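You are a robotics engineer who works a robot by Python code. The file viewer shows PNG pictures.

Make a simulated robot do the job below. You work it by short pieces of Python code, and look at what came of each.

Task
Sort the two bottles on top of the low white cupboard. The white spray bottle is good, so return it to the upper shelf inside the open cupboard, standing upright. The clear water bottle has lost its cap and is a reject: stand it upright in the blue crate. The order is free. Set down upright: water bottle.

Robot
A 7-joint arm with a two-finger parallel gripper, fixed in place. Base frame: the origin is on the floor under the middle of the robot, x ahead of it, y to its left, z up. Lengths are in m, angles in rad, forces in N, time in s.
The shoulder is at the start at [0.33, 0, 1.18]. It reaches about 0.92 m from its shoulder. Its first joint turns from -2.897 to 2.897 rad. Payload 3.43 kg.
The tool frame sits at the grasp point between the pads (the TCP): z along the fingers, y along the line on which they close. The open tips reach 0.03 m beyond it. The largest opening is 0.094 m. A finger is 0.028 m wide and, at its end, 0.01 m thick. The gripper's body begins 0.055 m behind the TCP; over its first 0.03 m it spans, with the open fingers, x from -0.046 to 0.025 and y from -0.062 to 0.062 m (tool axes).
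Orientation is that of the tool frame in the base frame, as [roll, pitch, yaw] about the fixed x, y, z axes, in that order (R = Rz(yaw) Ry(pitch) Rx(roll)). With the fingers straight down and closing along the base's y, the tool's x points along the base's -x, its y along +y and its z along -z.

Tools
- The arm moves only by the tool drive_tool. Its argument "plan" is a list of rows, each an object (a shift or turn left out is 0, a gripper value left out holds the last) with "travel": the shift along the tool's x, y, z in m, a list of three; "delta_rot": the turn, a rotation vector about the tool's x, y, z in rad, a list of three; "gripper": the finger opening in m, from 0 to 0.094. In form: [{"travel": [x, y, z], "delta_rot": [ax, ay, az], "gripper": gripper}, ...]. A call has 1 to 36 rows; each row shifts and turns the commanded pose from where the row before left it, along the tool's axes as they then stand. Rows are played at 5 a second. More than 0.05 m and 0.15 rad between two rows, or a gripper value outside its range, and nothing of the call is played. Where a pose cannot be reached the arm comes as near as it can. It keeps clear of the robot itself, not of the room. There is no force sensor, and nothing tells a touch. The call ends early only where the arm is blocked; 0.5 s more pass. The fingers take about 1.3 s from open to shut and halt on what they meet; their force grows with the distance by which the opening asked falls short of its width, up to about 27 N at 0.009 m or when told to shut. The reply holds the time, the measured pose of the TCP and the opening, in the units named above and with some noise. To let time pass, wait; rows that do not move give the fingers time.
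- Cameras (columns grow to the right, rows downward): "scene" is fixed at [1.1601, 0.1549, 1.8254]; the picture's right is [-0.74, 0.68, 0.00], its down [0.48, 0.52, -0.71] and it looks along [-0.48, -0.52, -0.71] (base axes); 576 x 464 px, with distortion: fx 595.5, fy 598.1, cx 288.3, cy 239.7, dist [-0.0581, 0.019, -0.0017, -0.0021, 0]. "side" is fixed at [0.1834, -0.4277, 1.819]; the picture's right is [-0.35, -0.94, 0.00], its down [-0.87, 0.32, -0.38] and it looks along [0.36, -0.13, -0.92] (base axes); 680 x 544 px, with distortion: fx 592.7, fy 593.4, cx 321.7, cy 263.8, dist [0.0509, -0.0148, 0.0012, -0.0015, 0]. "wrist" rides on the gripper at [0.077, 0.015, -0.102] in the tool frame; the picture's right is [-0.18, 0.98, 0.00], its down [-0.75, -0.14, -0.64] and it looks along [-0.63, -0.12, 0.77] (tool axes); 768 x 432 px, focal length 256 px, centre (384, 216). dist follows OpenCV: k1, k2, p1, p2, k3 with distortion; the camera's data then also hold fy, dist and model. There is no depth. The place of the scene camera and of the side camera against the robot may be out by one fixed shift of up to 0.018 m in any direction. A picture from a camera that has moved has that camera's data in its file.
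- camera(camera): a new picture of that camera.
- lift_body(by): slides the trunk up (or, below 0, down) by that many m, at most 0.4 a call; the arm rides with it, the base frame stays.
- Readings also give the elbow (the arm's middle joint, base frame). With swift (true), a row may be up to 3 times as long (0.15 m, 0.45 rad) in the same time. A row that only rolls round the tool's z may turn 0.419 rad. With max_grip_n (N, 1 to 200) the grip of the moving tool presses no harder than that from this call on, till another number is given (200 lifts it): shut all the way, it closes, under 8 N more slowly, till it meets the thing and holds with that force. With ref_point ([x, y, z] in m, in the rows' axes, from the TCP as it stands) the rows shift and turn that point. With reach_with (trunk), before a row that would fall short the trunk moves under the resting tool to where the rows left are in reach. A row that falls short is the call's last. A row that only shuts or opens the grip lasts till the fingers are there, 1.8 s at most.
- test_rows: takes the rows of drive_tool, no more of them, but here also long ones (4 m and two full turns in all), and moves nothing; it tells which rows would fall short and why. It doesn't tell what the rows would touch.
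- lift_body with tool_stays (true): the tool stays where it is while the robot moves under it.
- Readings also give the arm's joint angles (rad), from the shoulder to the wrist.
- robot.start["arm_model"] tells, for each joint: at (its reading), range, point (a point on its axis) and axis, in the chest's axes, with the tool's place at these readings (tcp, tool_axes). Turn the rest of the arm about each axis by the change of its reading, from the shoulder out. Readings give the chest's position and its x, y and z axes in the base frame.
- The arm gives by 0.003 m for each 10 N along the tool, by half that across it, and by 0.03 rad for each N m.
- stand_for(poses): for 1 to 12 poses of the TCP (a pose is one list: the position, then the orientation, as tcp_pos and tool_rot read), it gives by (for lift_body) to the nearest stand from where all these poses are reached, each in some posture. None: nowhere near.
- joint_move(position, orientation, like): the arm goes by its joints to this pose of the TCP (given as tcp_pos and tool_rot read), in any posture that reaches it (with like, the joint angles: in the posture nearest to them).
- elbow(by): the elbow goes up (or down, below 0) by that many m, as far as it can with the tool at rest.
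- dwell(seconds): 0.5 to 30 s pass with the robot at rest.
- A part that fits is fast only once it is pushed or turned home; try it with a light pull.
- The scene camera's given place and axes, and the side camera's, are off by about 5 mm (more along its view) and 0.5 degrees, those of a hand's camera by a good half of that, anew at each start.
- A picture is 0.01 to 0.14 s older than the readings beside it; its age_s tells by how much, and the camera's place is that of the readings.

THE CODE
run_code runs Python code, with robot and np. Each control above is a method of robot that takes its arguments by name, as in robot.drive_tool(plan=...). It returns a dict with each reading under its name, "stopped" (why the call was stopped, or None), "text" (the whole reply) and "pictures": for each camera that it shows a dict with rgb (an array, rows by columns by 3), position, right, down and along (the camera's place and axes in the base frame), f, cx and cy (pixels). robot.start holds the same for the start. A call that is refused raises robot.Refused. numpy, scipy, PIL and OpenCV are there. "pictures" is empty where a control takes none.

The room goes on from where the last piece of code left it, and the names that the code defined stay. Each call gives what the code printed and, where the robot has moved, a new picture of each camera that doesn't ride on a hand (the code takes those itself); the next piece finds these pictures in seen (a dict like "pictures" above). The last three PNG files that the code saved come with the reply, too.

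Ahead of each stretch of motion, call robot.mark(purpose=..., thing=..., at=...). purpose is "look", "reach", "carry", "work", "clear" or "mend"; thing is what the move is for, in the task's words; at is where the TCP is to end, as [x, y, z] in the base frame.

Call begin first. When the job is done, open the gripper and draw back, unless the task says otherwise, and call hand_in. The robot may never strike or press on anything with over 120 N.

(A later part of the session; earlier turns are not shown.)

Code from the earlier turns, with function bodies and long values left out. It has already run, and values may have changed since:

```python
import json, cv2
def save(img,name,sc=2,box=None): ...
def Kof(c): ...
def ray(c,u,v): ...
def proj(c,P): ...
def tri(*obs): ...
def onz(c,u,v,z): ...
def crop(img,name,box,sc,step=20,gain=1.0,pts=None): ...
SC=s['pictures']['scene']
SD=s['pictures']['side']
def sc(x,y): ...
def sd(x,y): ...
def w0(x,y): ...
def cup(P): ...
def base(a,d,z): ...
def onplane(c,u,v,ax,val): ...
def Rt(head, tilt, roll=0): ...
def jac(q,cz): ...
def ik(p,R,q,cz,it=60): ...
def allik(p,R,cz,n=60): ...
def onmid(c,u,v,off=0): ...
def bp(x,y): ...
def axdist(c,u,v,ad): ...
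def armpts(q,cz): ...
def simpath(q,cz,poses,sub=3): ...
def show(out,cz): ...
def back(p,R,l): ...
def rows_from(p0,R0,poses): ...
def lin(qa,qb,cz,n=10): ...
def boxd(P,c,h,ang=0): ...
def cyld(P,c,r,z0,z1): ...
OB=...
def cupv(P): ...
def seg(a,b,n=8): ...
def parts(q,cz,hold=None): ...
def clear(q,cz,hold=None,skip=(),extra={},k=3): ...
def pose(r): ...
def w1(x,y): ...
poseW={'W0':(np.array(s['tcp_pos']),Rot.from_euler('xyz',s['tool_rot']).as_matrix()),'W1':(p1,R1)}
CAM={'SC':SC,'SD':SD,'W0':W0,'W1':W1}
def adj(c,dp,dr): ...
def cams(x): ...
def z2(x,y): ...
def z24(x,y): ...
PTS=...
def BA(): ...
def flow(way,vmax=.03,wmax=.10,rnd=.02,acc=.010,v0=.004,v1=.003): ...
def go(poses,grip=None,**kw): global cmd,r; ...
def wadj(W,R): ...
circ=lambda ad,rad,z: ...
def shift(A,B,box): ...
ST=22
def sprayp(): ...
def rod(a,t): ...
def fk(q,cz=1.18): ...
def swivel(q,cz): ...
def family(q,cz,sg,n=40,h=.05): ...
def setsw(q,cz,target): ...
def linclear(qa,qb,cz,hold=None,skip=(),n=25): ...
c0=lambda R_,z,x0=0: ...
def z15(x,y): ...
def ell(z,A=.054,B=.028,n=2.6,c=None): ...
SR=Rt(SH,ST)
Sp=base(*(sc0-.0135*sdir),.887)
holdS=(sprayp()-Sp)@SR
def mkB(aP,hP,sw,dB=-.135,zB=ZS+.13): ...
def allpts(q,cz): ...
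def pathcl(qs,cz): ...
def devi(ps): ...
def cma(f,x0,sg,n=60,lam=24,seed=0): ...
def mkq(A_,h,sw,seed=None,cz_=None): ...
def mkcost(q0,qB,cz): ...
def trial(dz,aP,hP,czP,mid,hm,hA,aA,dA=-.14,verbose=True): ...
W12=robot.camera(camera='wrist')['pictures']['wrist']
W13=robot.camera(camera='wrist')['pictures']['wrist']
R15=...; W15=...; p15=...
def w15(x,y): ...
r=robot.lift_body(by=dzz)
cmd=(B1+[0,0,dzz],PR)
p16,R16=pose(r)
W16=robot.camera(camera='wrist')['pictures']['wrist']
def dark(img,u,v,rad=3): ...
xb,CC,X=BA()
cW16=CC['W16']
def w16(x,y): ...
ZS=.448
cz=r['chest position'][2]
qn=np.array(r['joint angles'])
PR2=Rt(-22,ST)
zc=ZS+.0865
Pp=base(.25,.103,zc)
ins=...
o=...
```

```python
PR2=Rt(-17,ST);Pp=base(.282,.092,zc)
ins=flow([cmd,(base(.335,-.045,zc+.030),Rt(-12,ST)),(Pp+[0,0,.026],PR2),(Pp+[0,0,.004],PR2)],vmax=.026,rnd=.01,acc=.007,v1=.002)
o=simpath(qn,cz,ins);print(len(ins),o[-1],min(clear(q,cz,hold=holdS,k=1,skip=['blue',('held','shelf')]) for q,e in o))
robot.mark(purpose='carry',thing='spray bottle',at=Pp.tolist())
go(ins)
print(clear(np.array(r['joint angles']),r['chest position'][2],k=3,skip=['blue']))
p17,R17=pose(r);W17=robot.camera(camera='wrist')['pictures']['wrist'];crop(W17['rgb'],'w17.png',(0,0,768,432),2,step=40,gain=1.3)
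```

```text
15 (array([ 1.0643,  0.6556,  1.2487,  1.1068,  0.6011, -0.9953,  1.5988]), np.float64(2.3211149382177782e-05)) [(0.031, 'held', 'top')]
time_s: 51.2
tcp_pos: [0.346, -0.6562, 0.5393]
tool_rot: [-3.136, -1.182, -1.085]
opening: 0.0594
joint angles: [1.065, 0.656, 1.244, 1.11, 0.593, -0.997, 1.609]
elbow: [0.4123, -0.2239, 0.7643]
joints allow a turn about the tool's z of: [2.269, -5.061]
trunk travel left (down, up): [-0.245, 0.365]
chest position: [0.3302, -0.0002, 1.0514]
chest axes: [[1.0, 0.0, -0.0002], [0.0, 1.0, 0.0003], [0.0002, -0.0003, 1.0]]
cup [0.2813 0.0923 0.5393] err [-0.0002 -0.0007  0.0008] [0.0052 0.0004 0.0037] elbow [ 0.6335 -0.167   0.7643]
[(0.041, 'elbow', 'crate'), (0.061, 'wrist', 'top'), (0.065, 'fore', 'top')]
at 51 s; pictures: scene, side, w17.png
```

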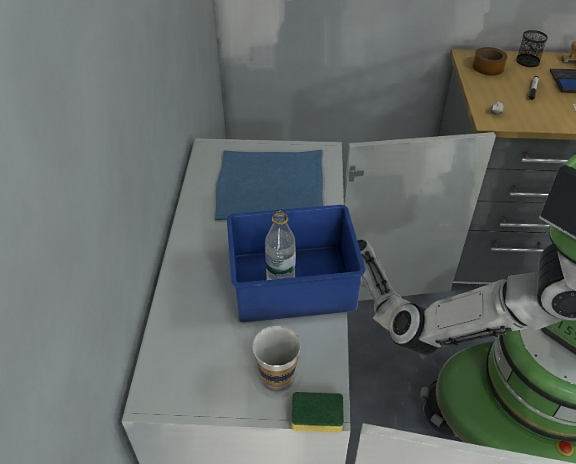

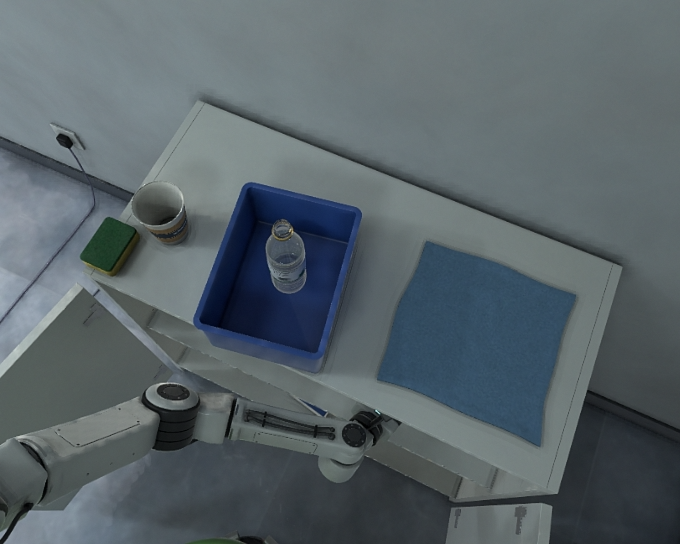

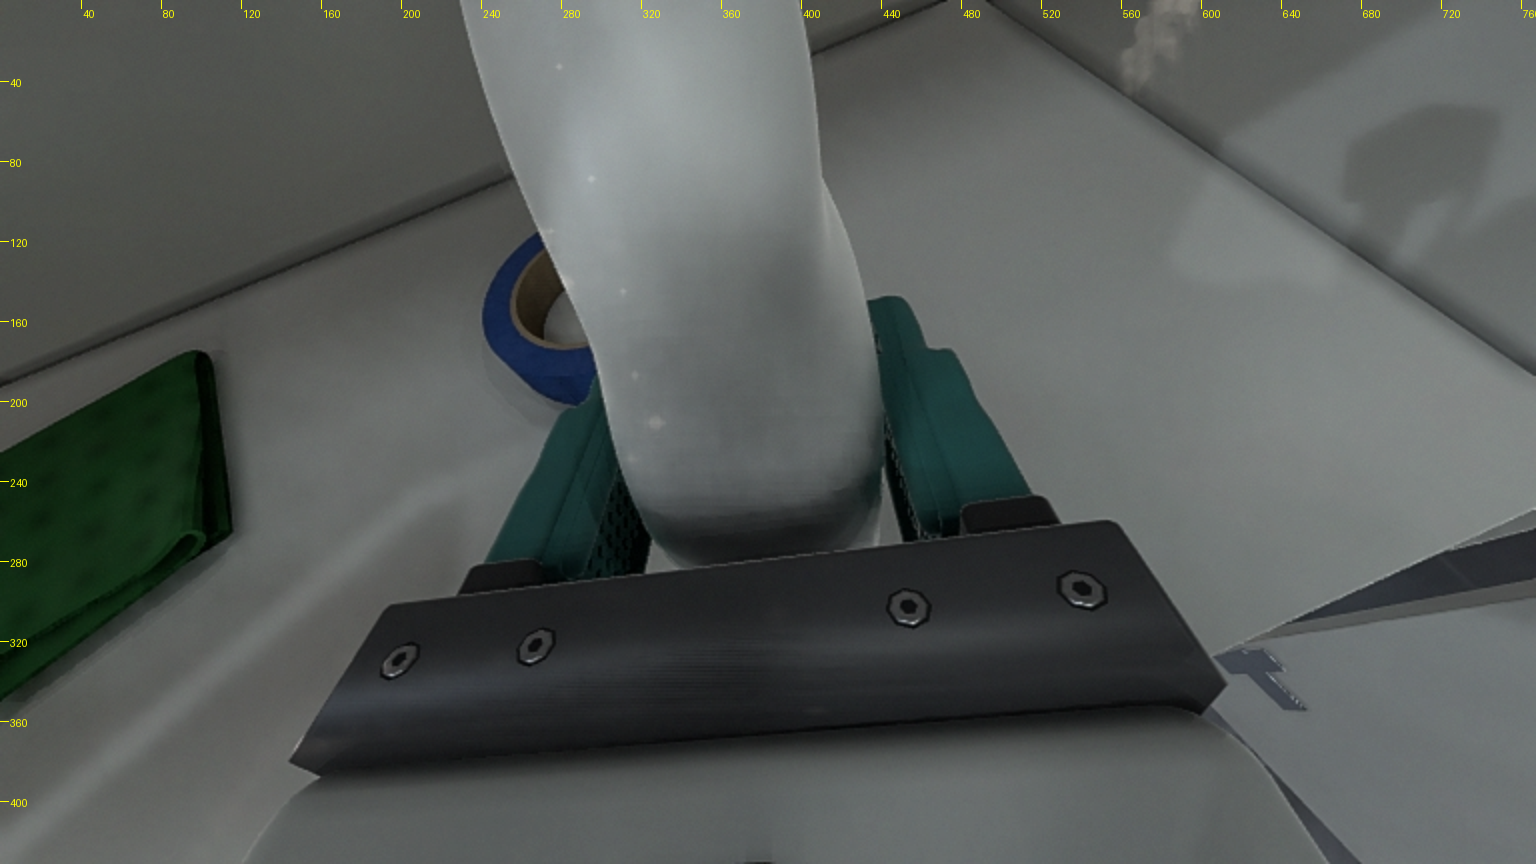

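```python
cW17=wadj(W17,R17)
def w17(x,y): return (cW17,x/2-.5,y/2-.5)
print('tape front',cup(onz(*w17(580,405),.448)),cup(onz(*w17(535,392),.448)))
P,e=tri(w17(232,532),w16(503,182));print('cloth corner',cup(P),e)
go([(Pp+[0,0,dz],PR2) for dz in(.002,0,-.0015,-.003)])
W18=robot.camera(camera='wrist')['pictures']['wrist']
def edge(img):
    g=cv2.cvtColor(img,cv2.COLOR_RGB2GRAY).astype(float);out=[]
    for v,u0,u1 in[(10,222,245),(40,230,252),(70,240,262),(10,390,410),(60,398,418)]:
        d=np.abs(np.diff(g[v-2:v+3,u0:u1].mean(0)));i=d.argmax();w=d[max(i-1,0):i+2];out.append(u0+(w*np.arange(max(i-1,0),max(i-1,0)+len(w))).sum()/w.sum())
    return np.round(out,2)
for W in(W12,W13,W16,W17,W18):print(edge(W['rgb']))
```

```text
tape front [0.3563 0.1977 0.448 ] [0.3771 0.2168 0.448 ]
cloth corner [0.5398 0.2104 0.447 ] [0.0007, 0.0007]
time_s: 52.2
tcp_pos: [0.3467, -0.6567, 0.5357]
tool_rot: [3.136, -1.188, -1.077]
opening: 0.0594
joint angles: [1.075, 0.656, 1.241, 1.091, 0.609, -0.99, 1.588]
elbow: [0.4112, -0.2257, 0.7663]
joints allow a turn about the tool's z of: [2.269, -5.061]
trunk travel left (down, up): [-0.245, 0.365]
chest position: [0.3301, 0.0001, 1.0516]
chest axes: [[1.0, 0.0001, -0.0001], [-0.0001, 1.0, 0.0], [0.0001, 0.0, 1.0]]
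cup [0.2815 0.0932 0.5357] err [ 0.0005 -0.0012  0.0042] [-0.002   0.0013  0.0013] elbow [ 0.6315 -0.1665  0.7663]
[230.85 239.17 249.38 400.94 402.92]
[230.86 239.13 249.35 400.97 407.97]
[231.01 239.33 249.36 400.96 407.78]
[231.16 239.45 249.56 401.05 408.08]
[231.17 239.45 249.59 401.05 408.07]
at 52 s; pictures: scene, side
```

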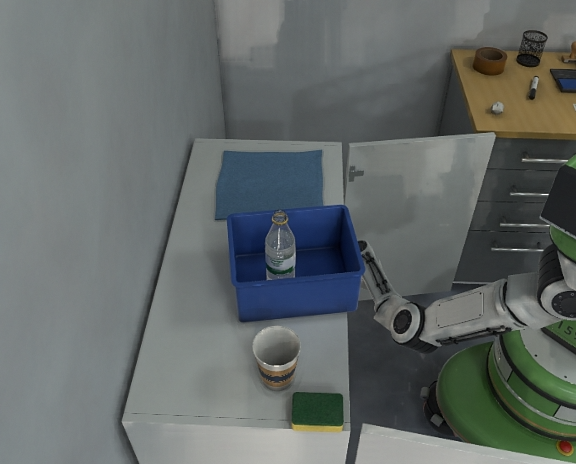

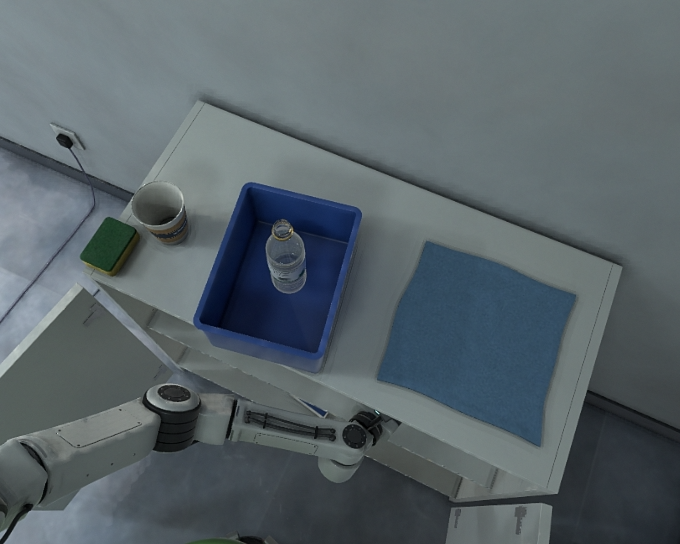

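```python
Ep=back(Pp,Rt(-17,0),.215)+[0,0,.045]
rt=flow([cmd,(back(Pp,Rt(-17,0),.07)+[0,0,.012],PR2),(Ep,PR2)],vmax=.03,rnd=.015,acc=.007)
o=simpath(np.array(r['joint angles']),r['chest position'][2],rt);print(len(rt),o[-1],min(clear(q,cz,k=1,skip=['blue']) for q,e in o),cup(Ep))
robot.mark(purpose='clear',thing='spray bottle',at=Ep.tolist())
go([cmd],grip=.094)
W19=robot.camera(camera='wrist')['pictures']['wrist'];print(edge(W19['rgb']))
if r['opening']>.09 and np.abs(edge(W19['rgb'])-edge(W18['rgb']))[:4].max()<12:
    go(rt)
p20,R20=pose(r);W20=robot.camera(camera='wrist')['pictures']['wrist']
save(W19['rgb'],'w19.png',1.2);crop(W20['rgb'],'w20.png',(0,0,768,432),2,step=40,gain=1.3)
```

```text
12 (array([ 0.4748,  0.3713,  1.8881,  1.8464,  0.7992, -1.4278,  1.7882]), np.float64(1.4423915463229393e-05)) [(0.046, 'elbow', 'crate')] [ 0.3449 -0.1136  0.5795]
time_s: 53.4
tcp_pos: [0.3444, -0.6574, 0.5325]
tool_rot: [3.138, -1.188, -1.077]
opening: 0.0939
joint angles: [1.084, 0.656, 1.237, 1.077, 0.614, -0.986, 1.576]
elbow: [0.4073, -0.226, 0.7672]
joints allow a turn about the tool's z of: [2.269, -5.061]
trunk travel left (down, up): [-0.245, 0.365]
chest position: [0.3301, 0.0, 1.0514]
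chest axes: [[1.0, 0.0, -0.0001], [0.0, 1.0, 0.0001], [0.0001, -0.0001, 1.0]]
cup [0.2794 0.092  0.5325] err [-0.0018 -0.0019  0.001 ] [-0.0017  0.0006  0.0032] elbow [ 0.6285 -0.169   0.7672]
[224.38 234.17 245.36 401.57 407.03]
time_s: 56.2
tcp_pos: [0.246, -0.4656, 0.581]
tool_rot: [3.136, -1.188, -1.077]
opening: 0.0939
joint angles: [0.483, 0.377, 1.885, 1.855, 0.796, -1.438, 1.789]
elbow: [0.4243, -0.0885, 0.701]
joints allow a turn about the tool's z of: [2.618, -4.887]
trunk travel left (down, up): [-0.245, 0.365]
chest position: [0.3303, -0.0001, 1.0499]
chest axes: [[1.0, 0.0, -0.0001], [0.0, 1.0, 0.0], [0.0001, 0.0, 1.0]]
cup [ 0.3451 -0.1133  0.581 ] err [ 0.0004 -0.0001  0.0015] [-0.002   0.0013  0.0013] elbow [ 0.7376 -0.2544  0.701 ]
at 56 s; pictures: scene, side, w19.png, w20.png
```

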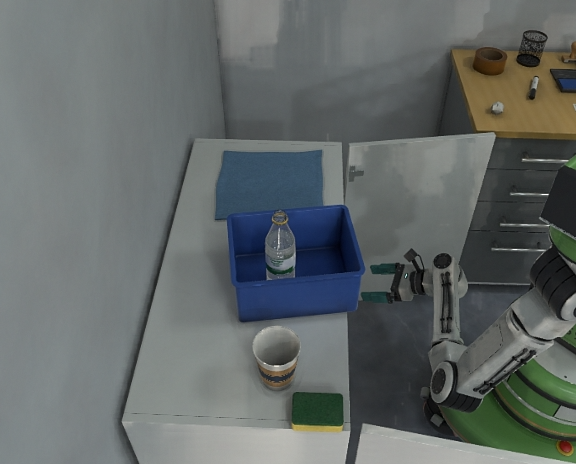

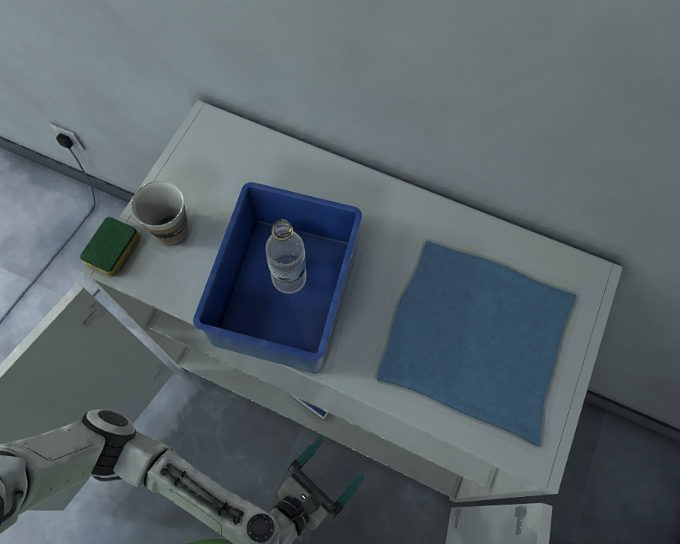

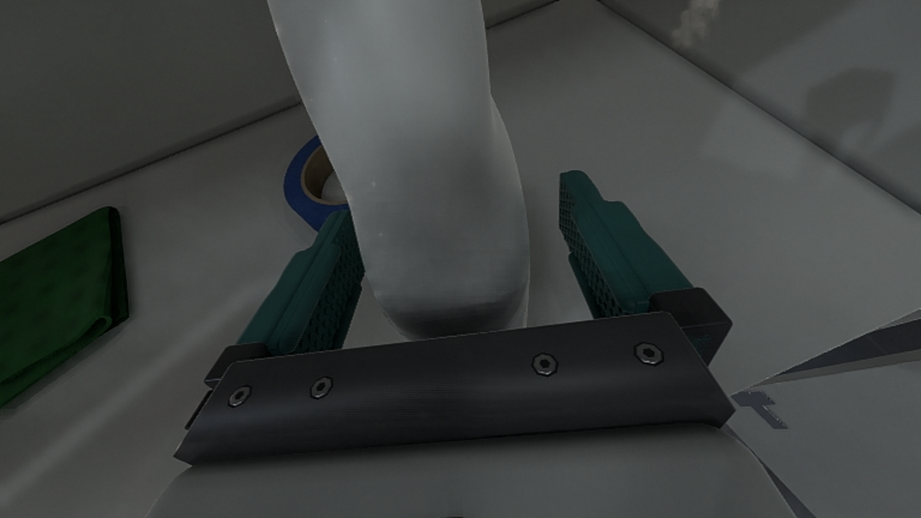

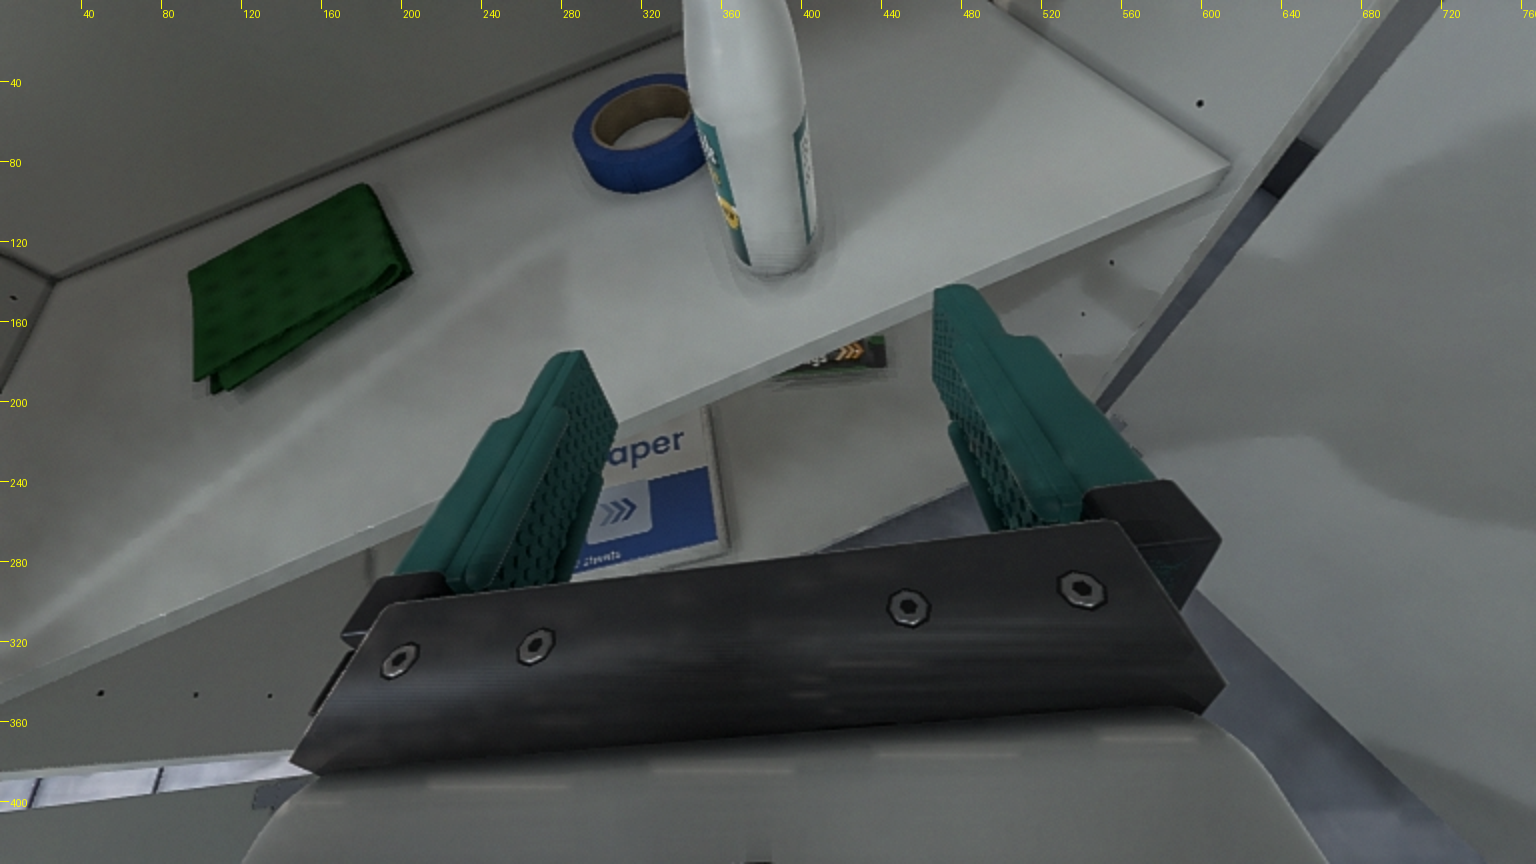

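```python
cW20=wadj(W20,R20)
M=lambda P:((P-Sp)@SR)@PR2.T+Pp+[0,0,.002]
pp=M(np.vstack([ell(.80),ell(.885)]))
crop(W20['rgb'],'a.png',(270,0,480,190),5,gain=1.3,pts=proj(cW20,pp))
print('rear of base',cup(onz(cW20,385,137.5,.449)),'shelf edge',cup(onz(cW20,400,171,.449)))
f=seen['scene']['rgb'];g=seen['side']['rgb']
for nm,b in dict(cup=(250,325,302,392),sponge=(288,388,348,436),crate=(225,280,345,325),cloth=(212,145,325,205),doorL=(355,418,470,464)).items(): print(nm,np.round(shift(SC['rgb'],f,b)[0],2))
print('doorR',np.round(shift(SD['rgb'],g,(440,495,560,544))[0],2))
crop(f,'b.png',(110,130,400,440),3.5,gain=1.2)
```

```text
rear of base [0.2979 0.0645 0.449 ] shelf edge [0.3014 0.0064 0.449 ]
cup [ 0.14 -0.06]
sponge [0.06 0.08]
crate [0.05 0.56]
cloth [-0.08 -0.12]
doorL [-0.11  0.  ]
doorR [-0.14  0.08]
at 56 s; pictures: a.png, b.png
```

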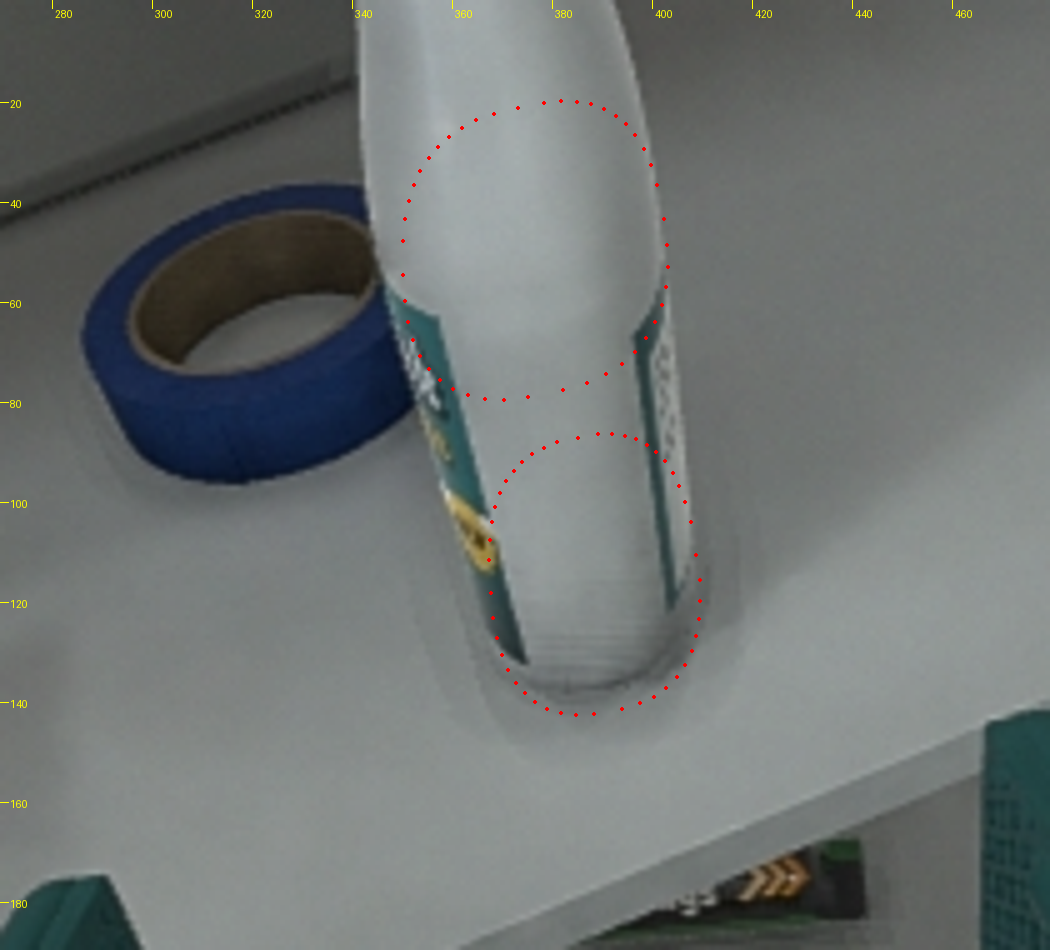

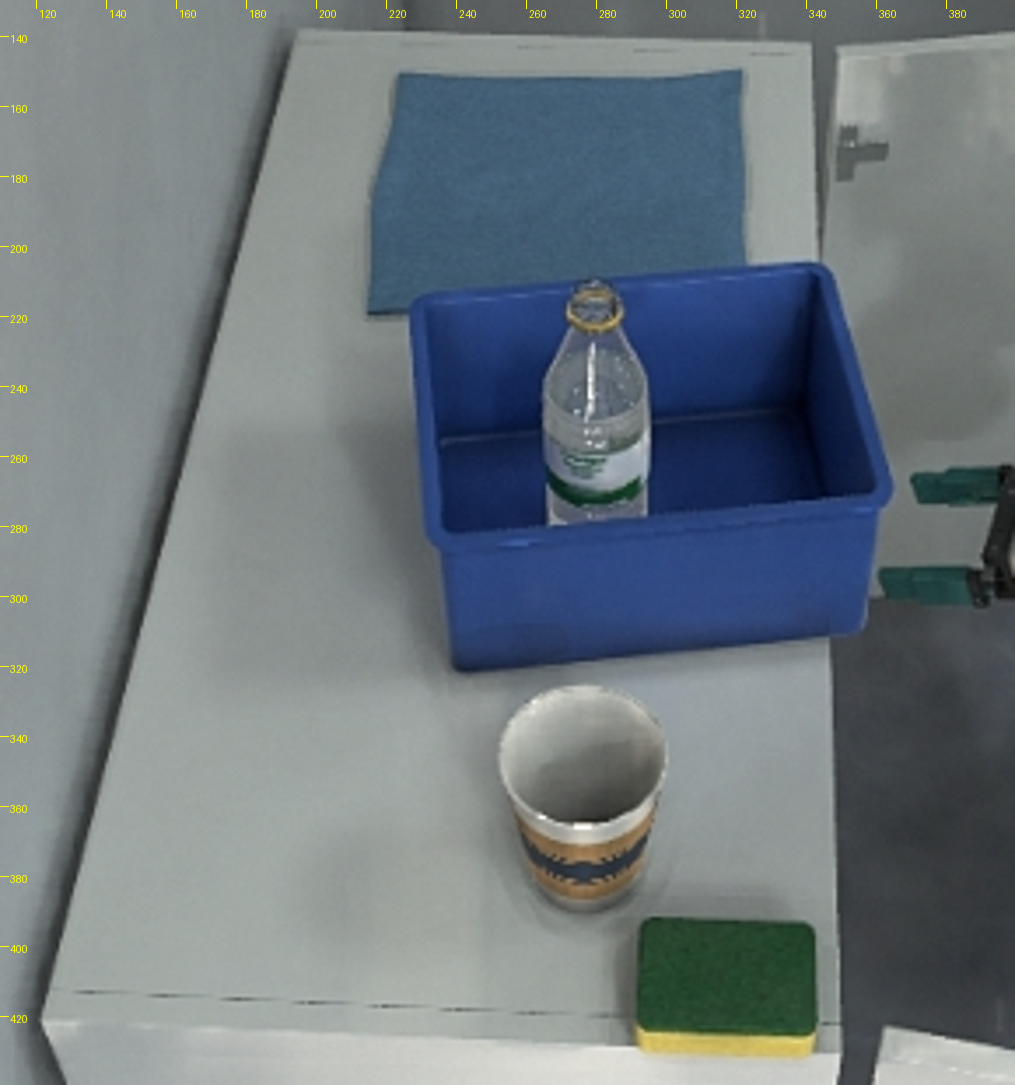

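Request:
hand_in()

```text
Handed in.
```

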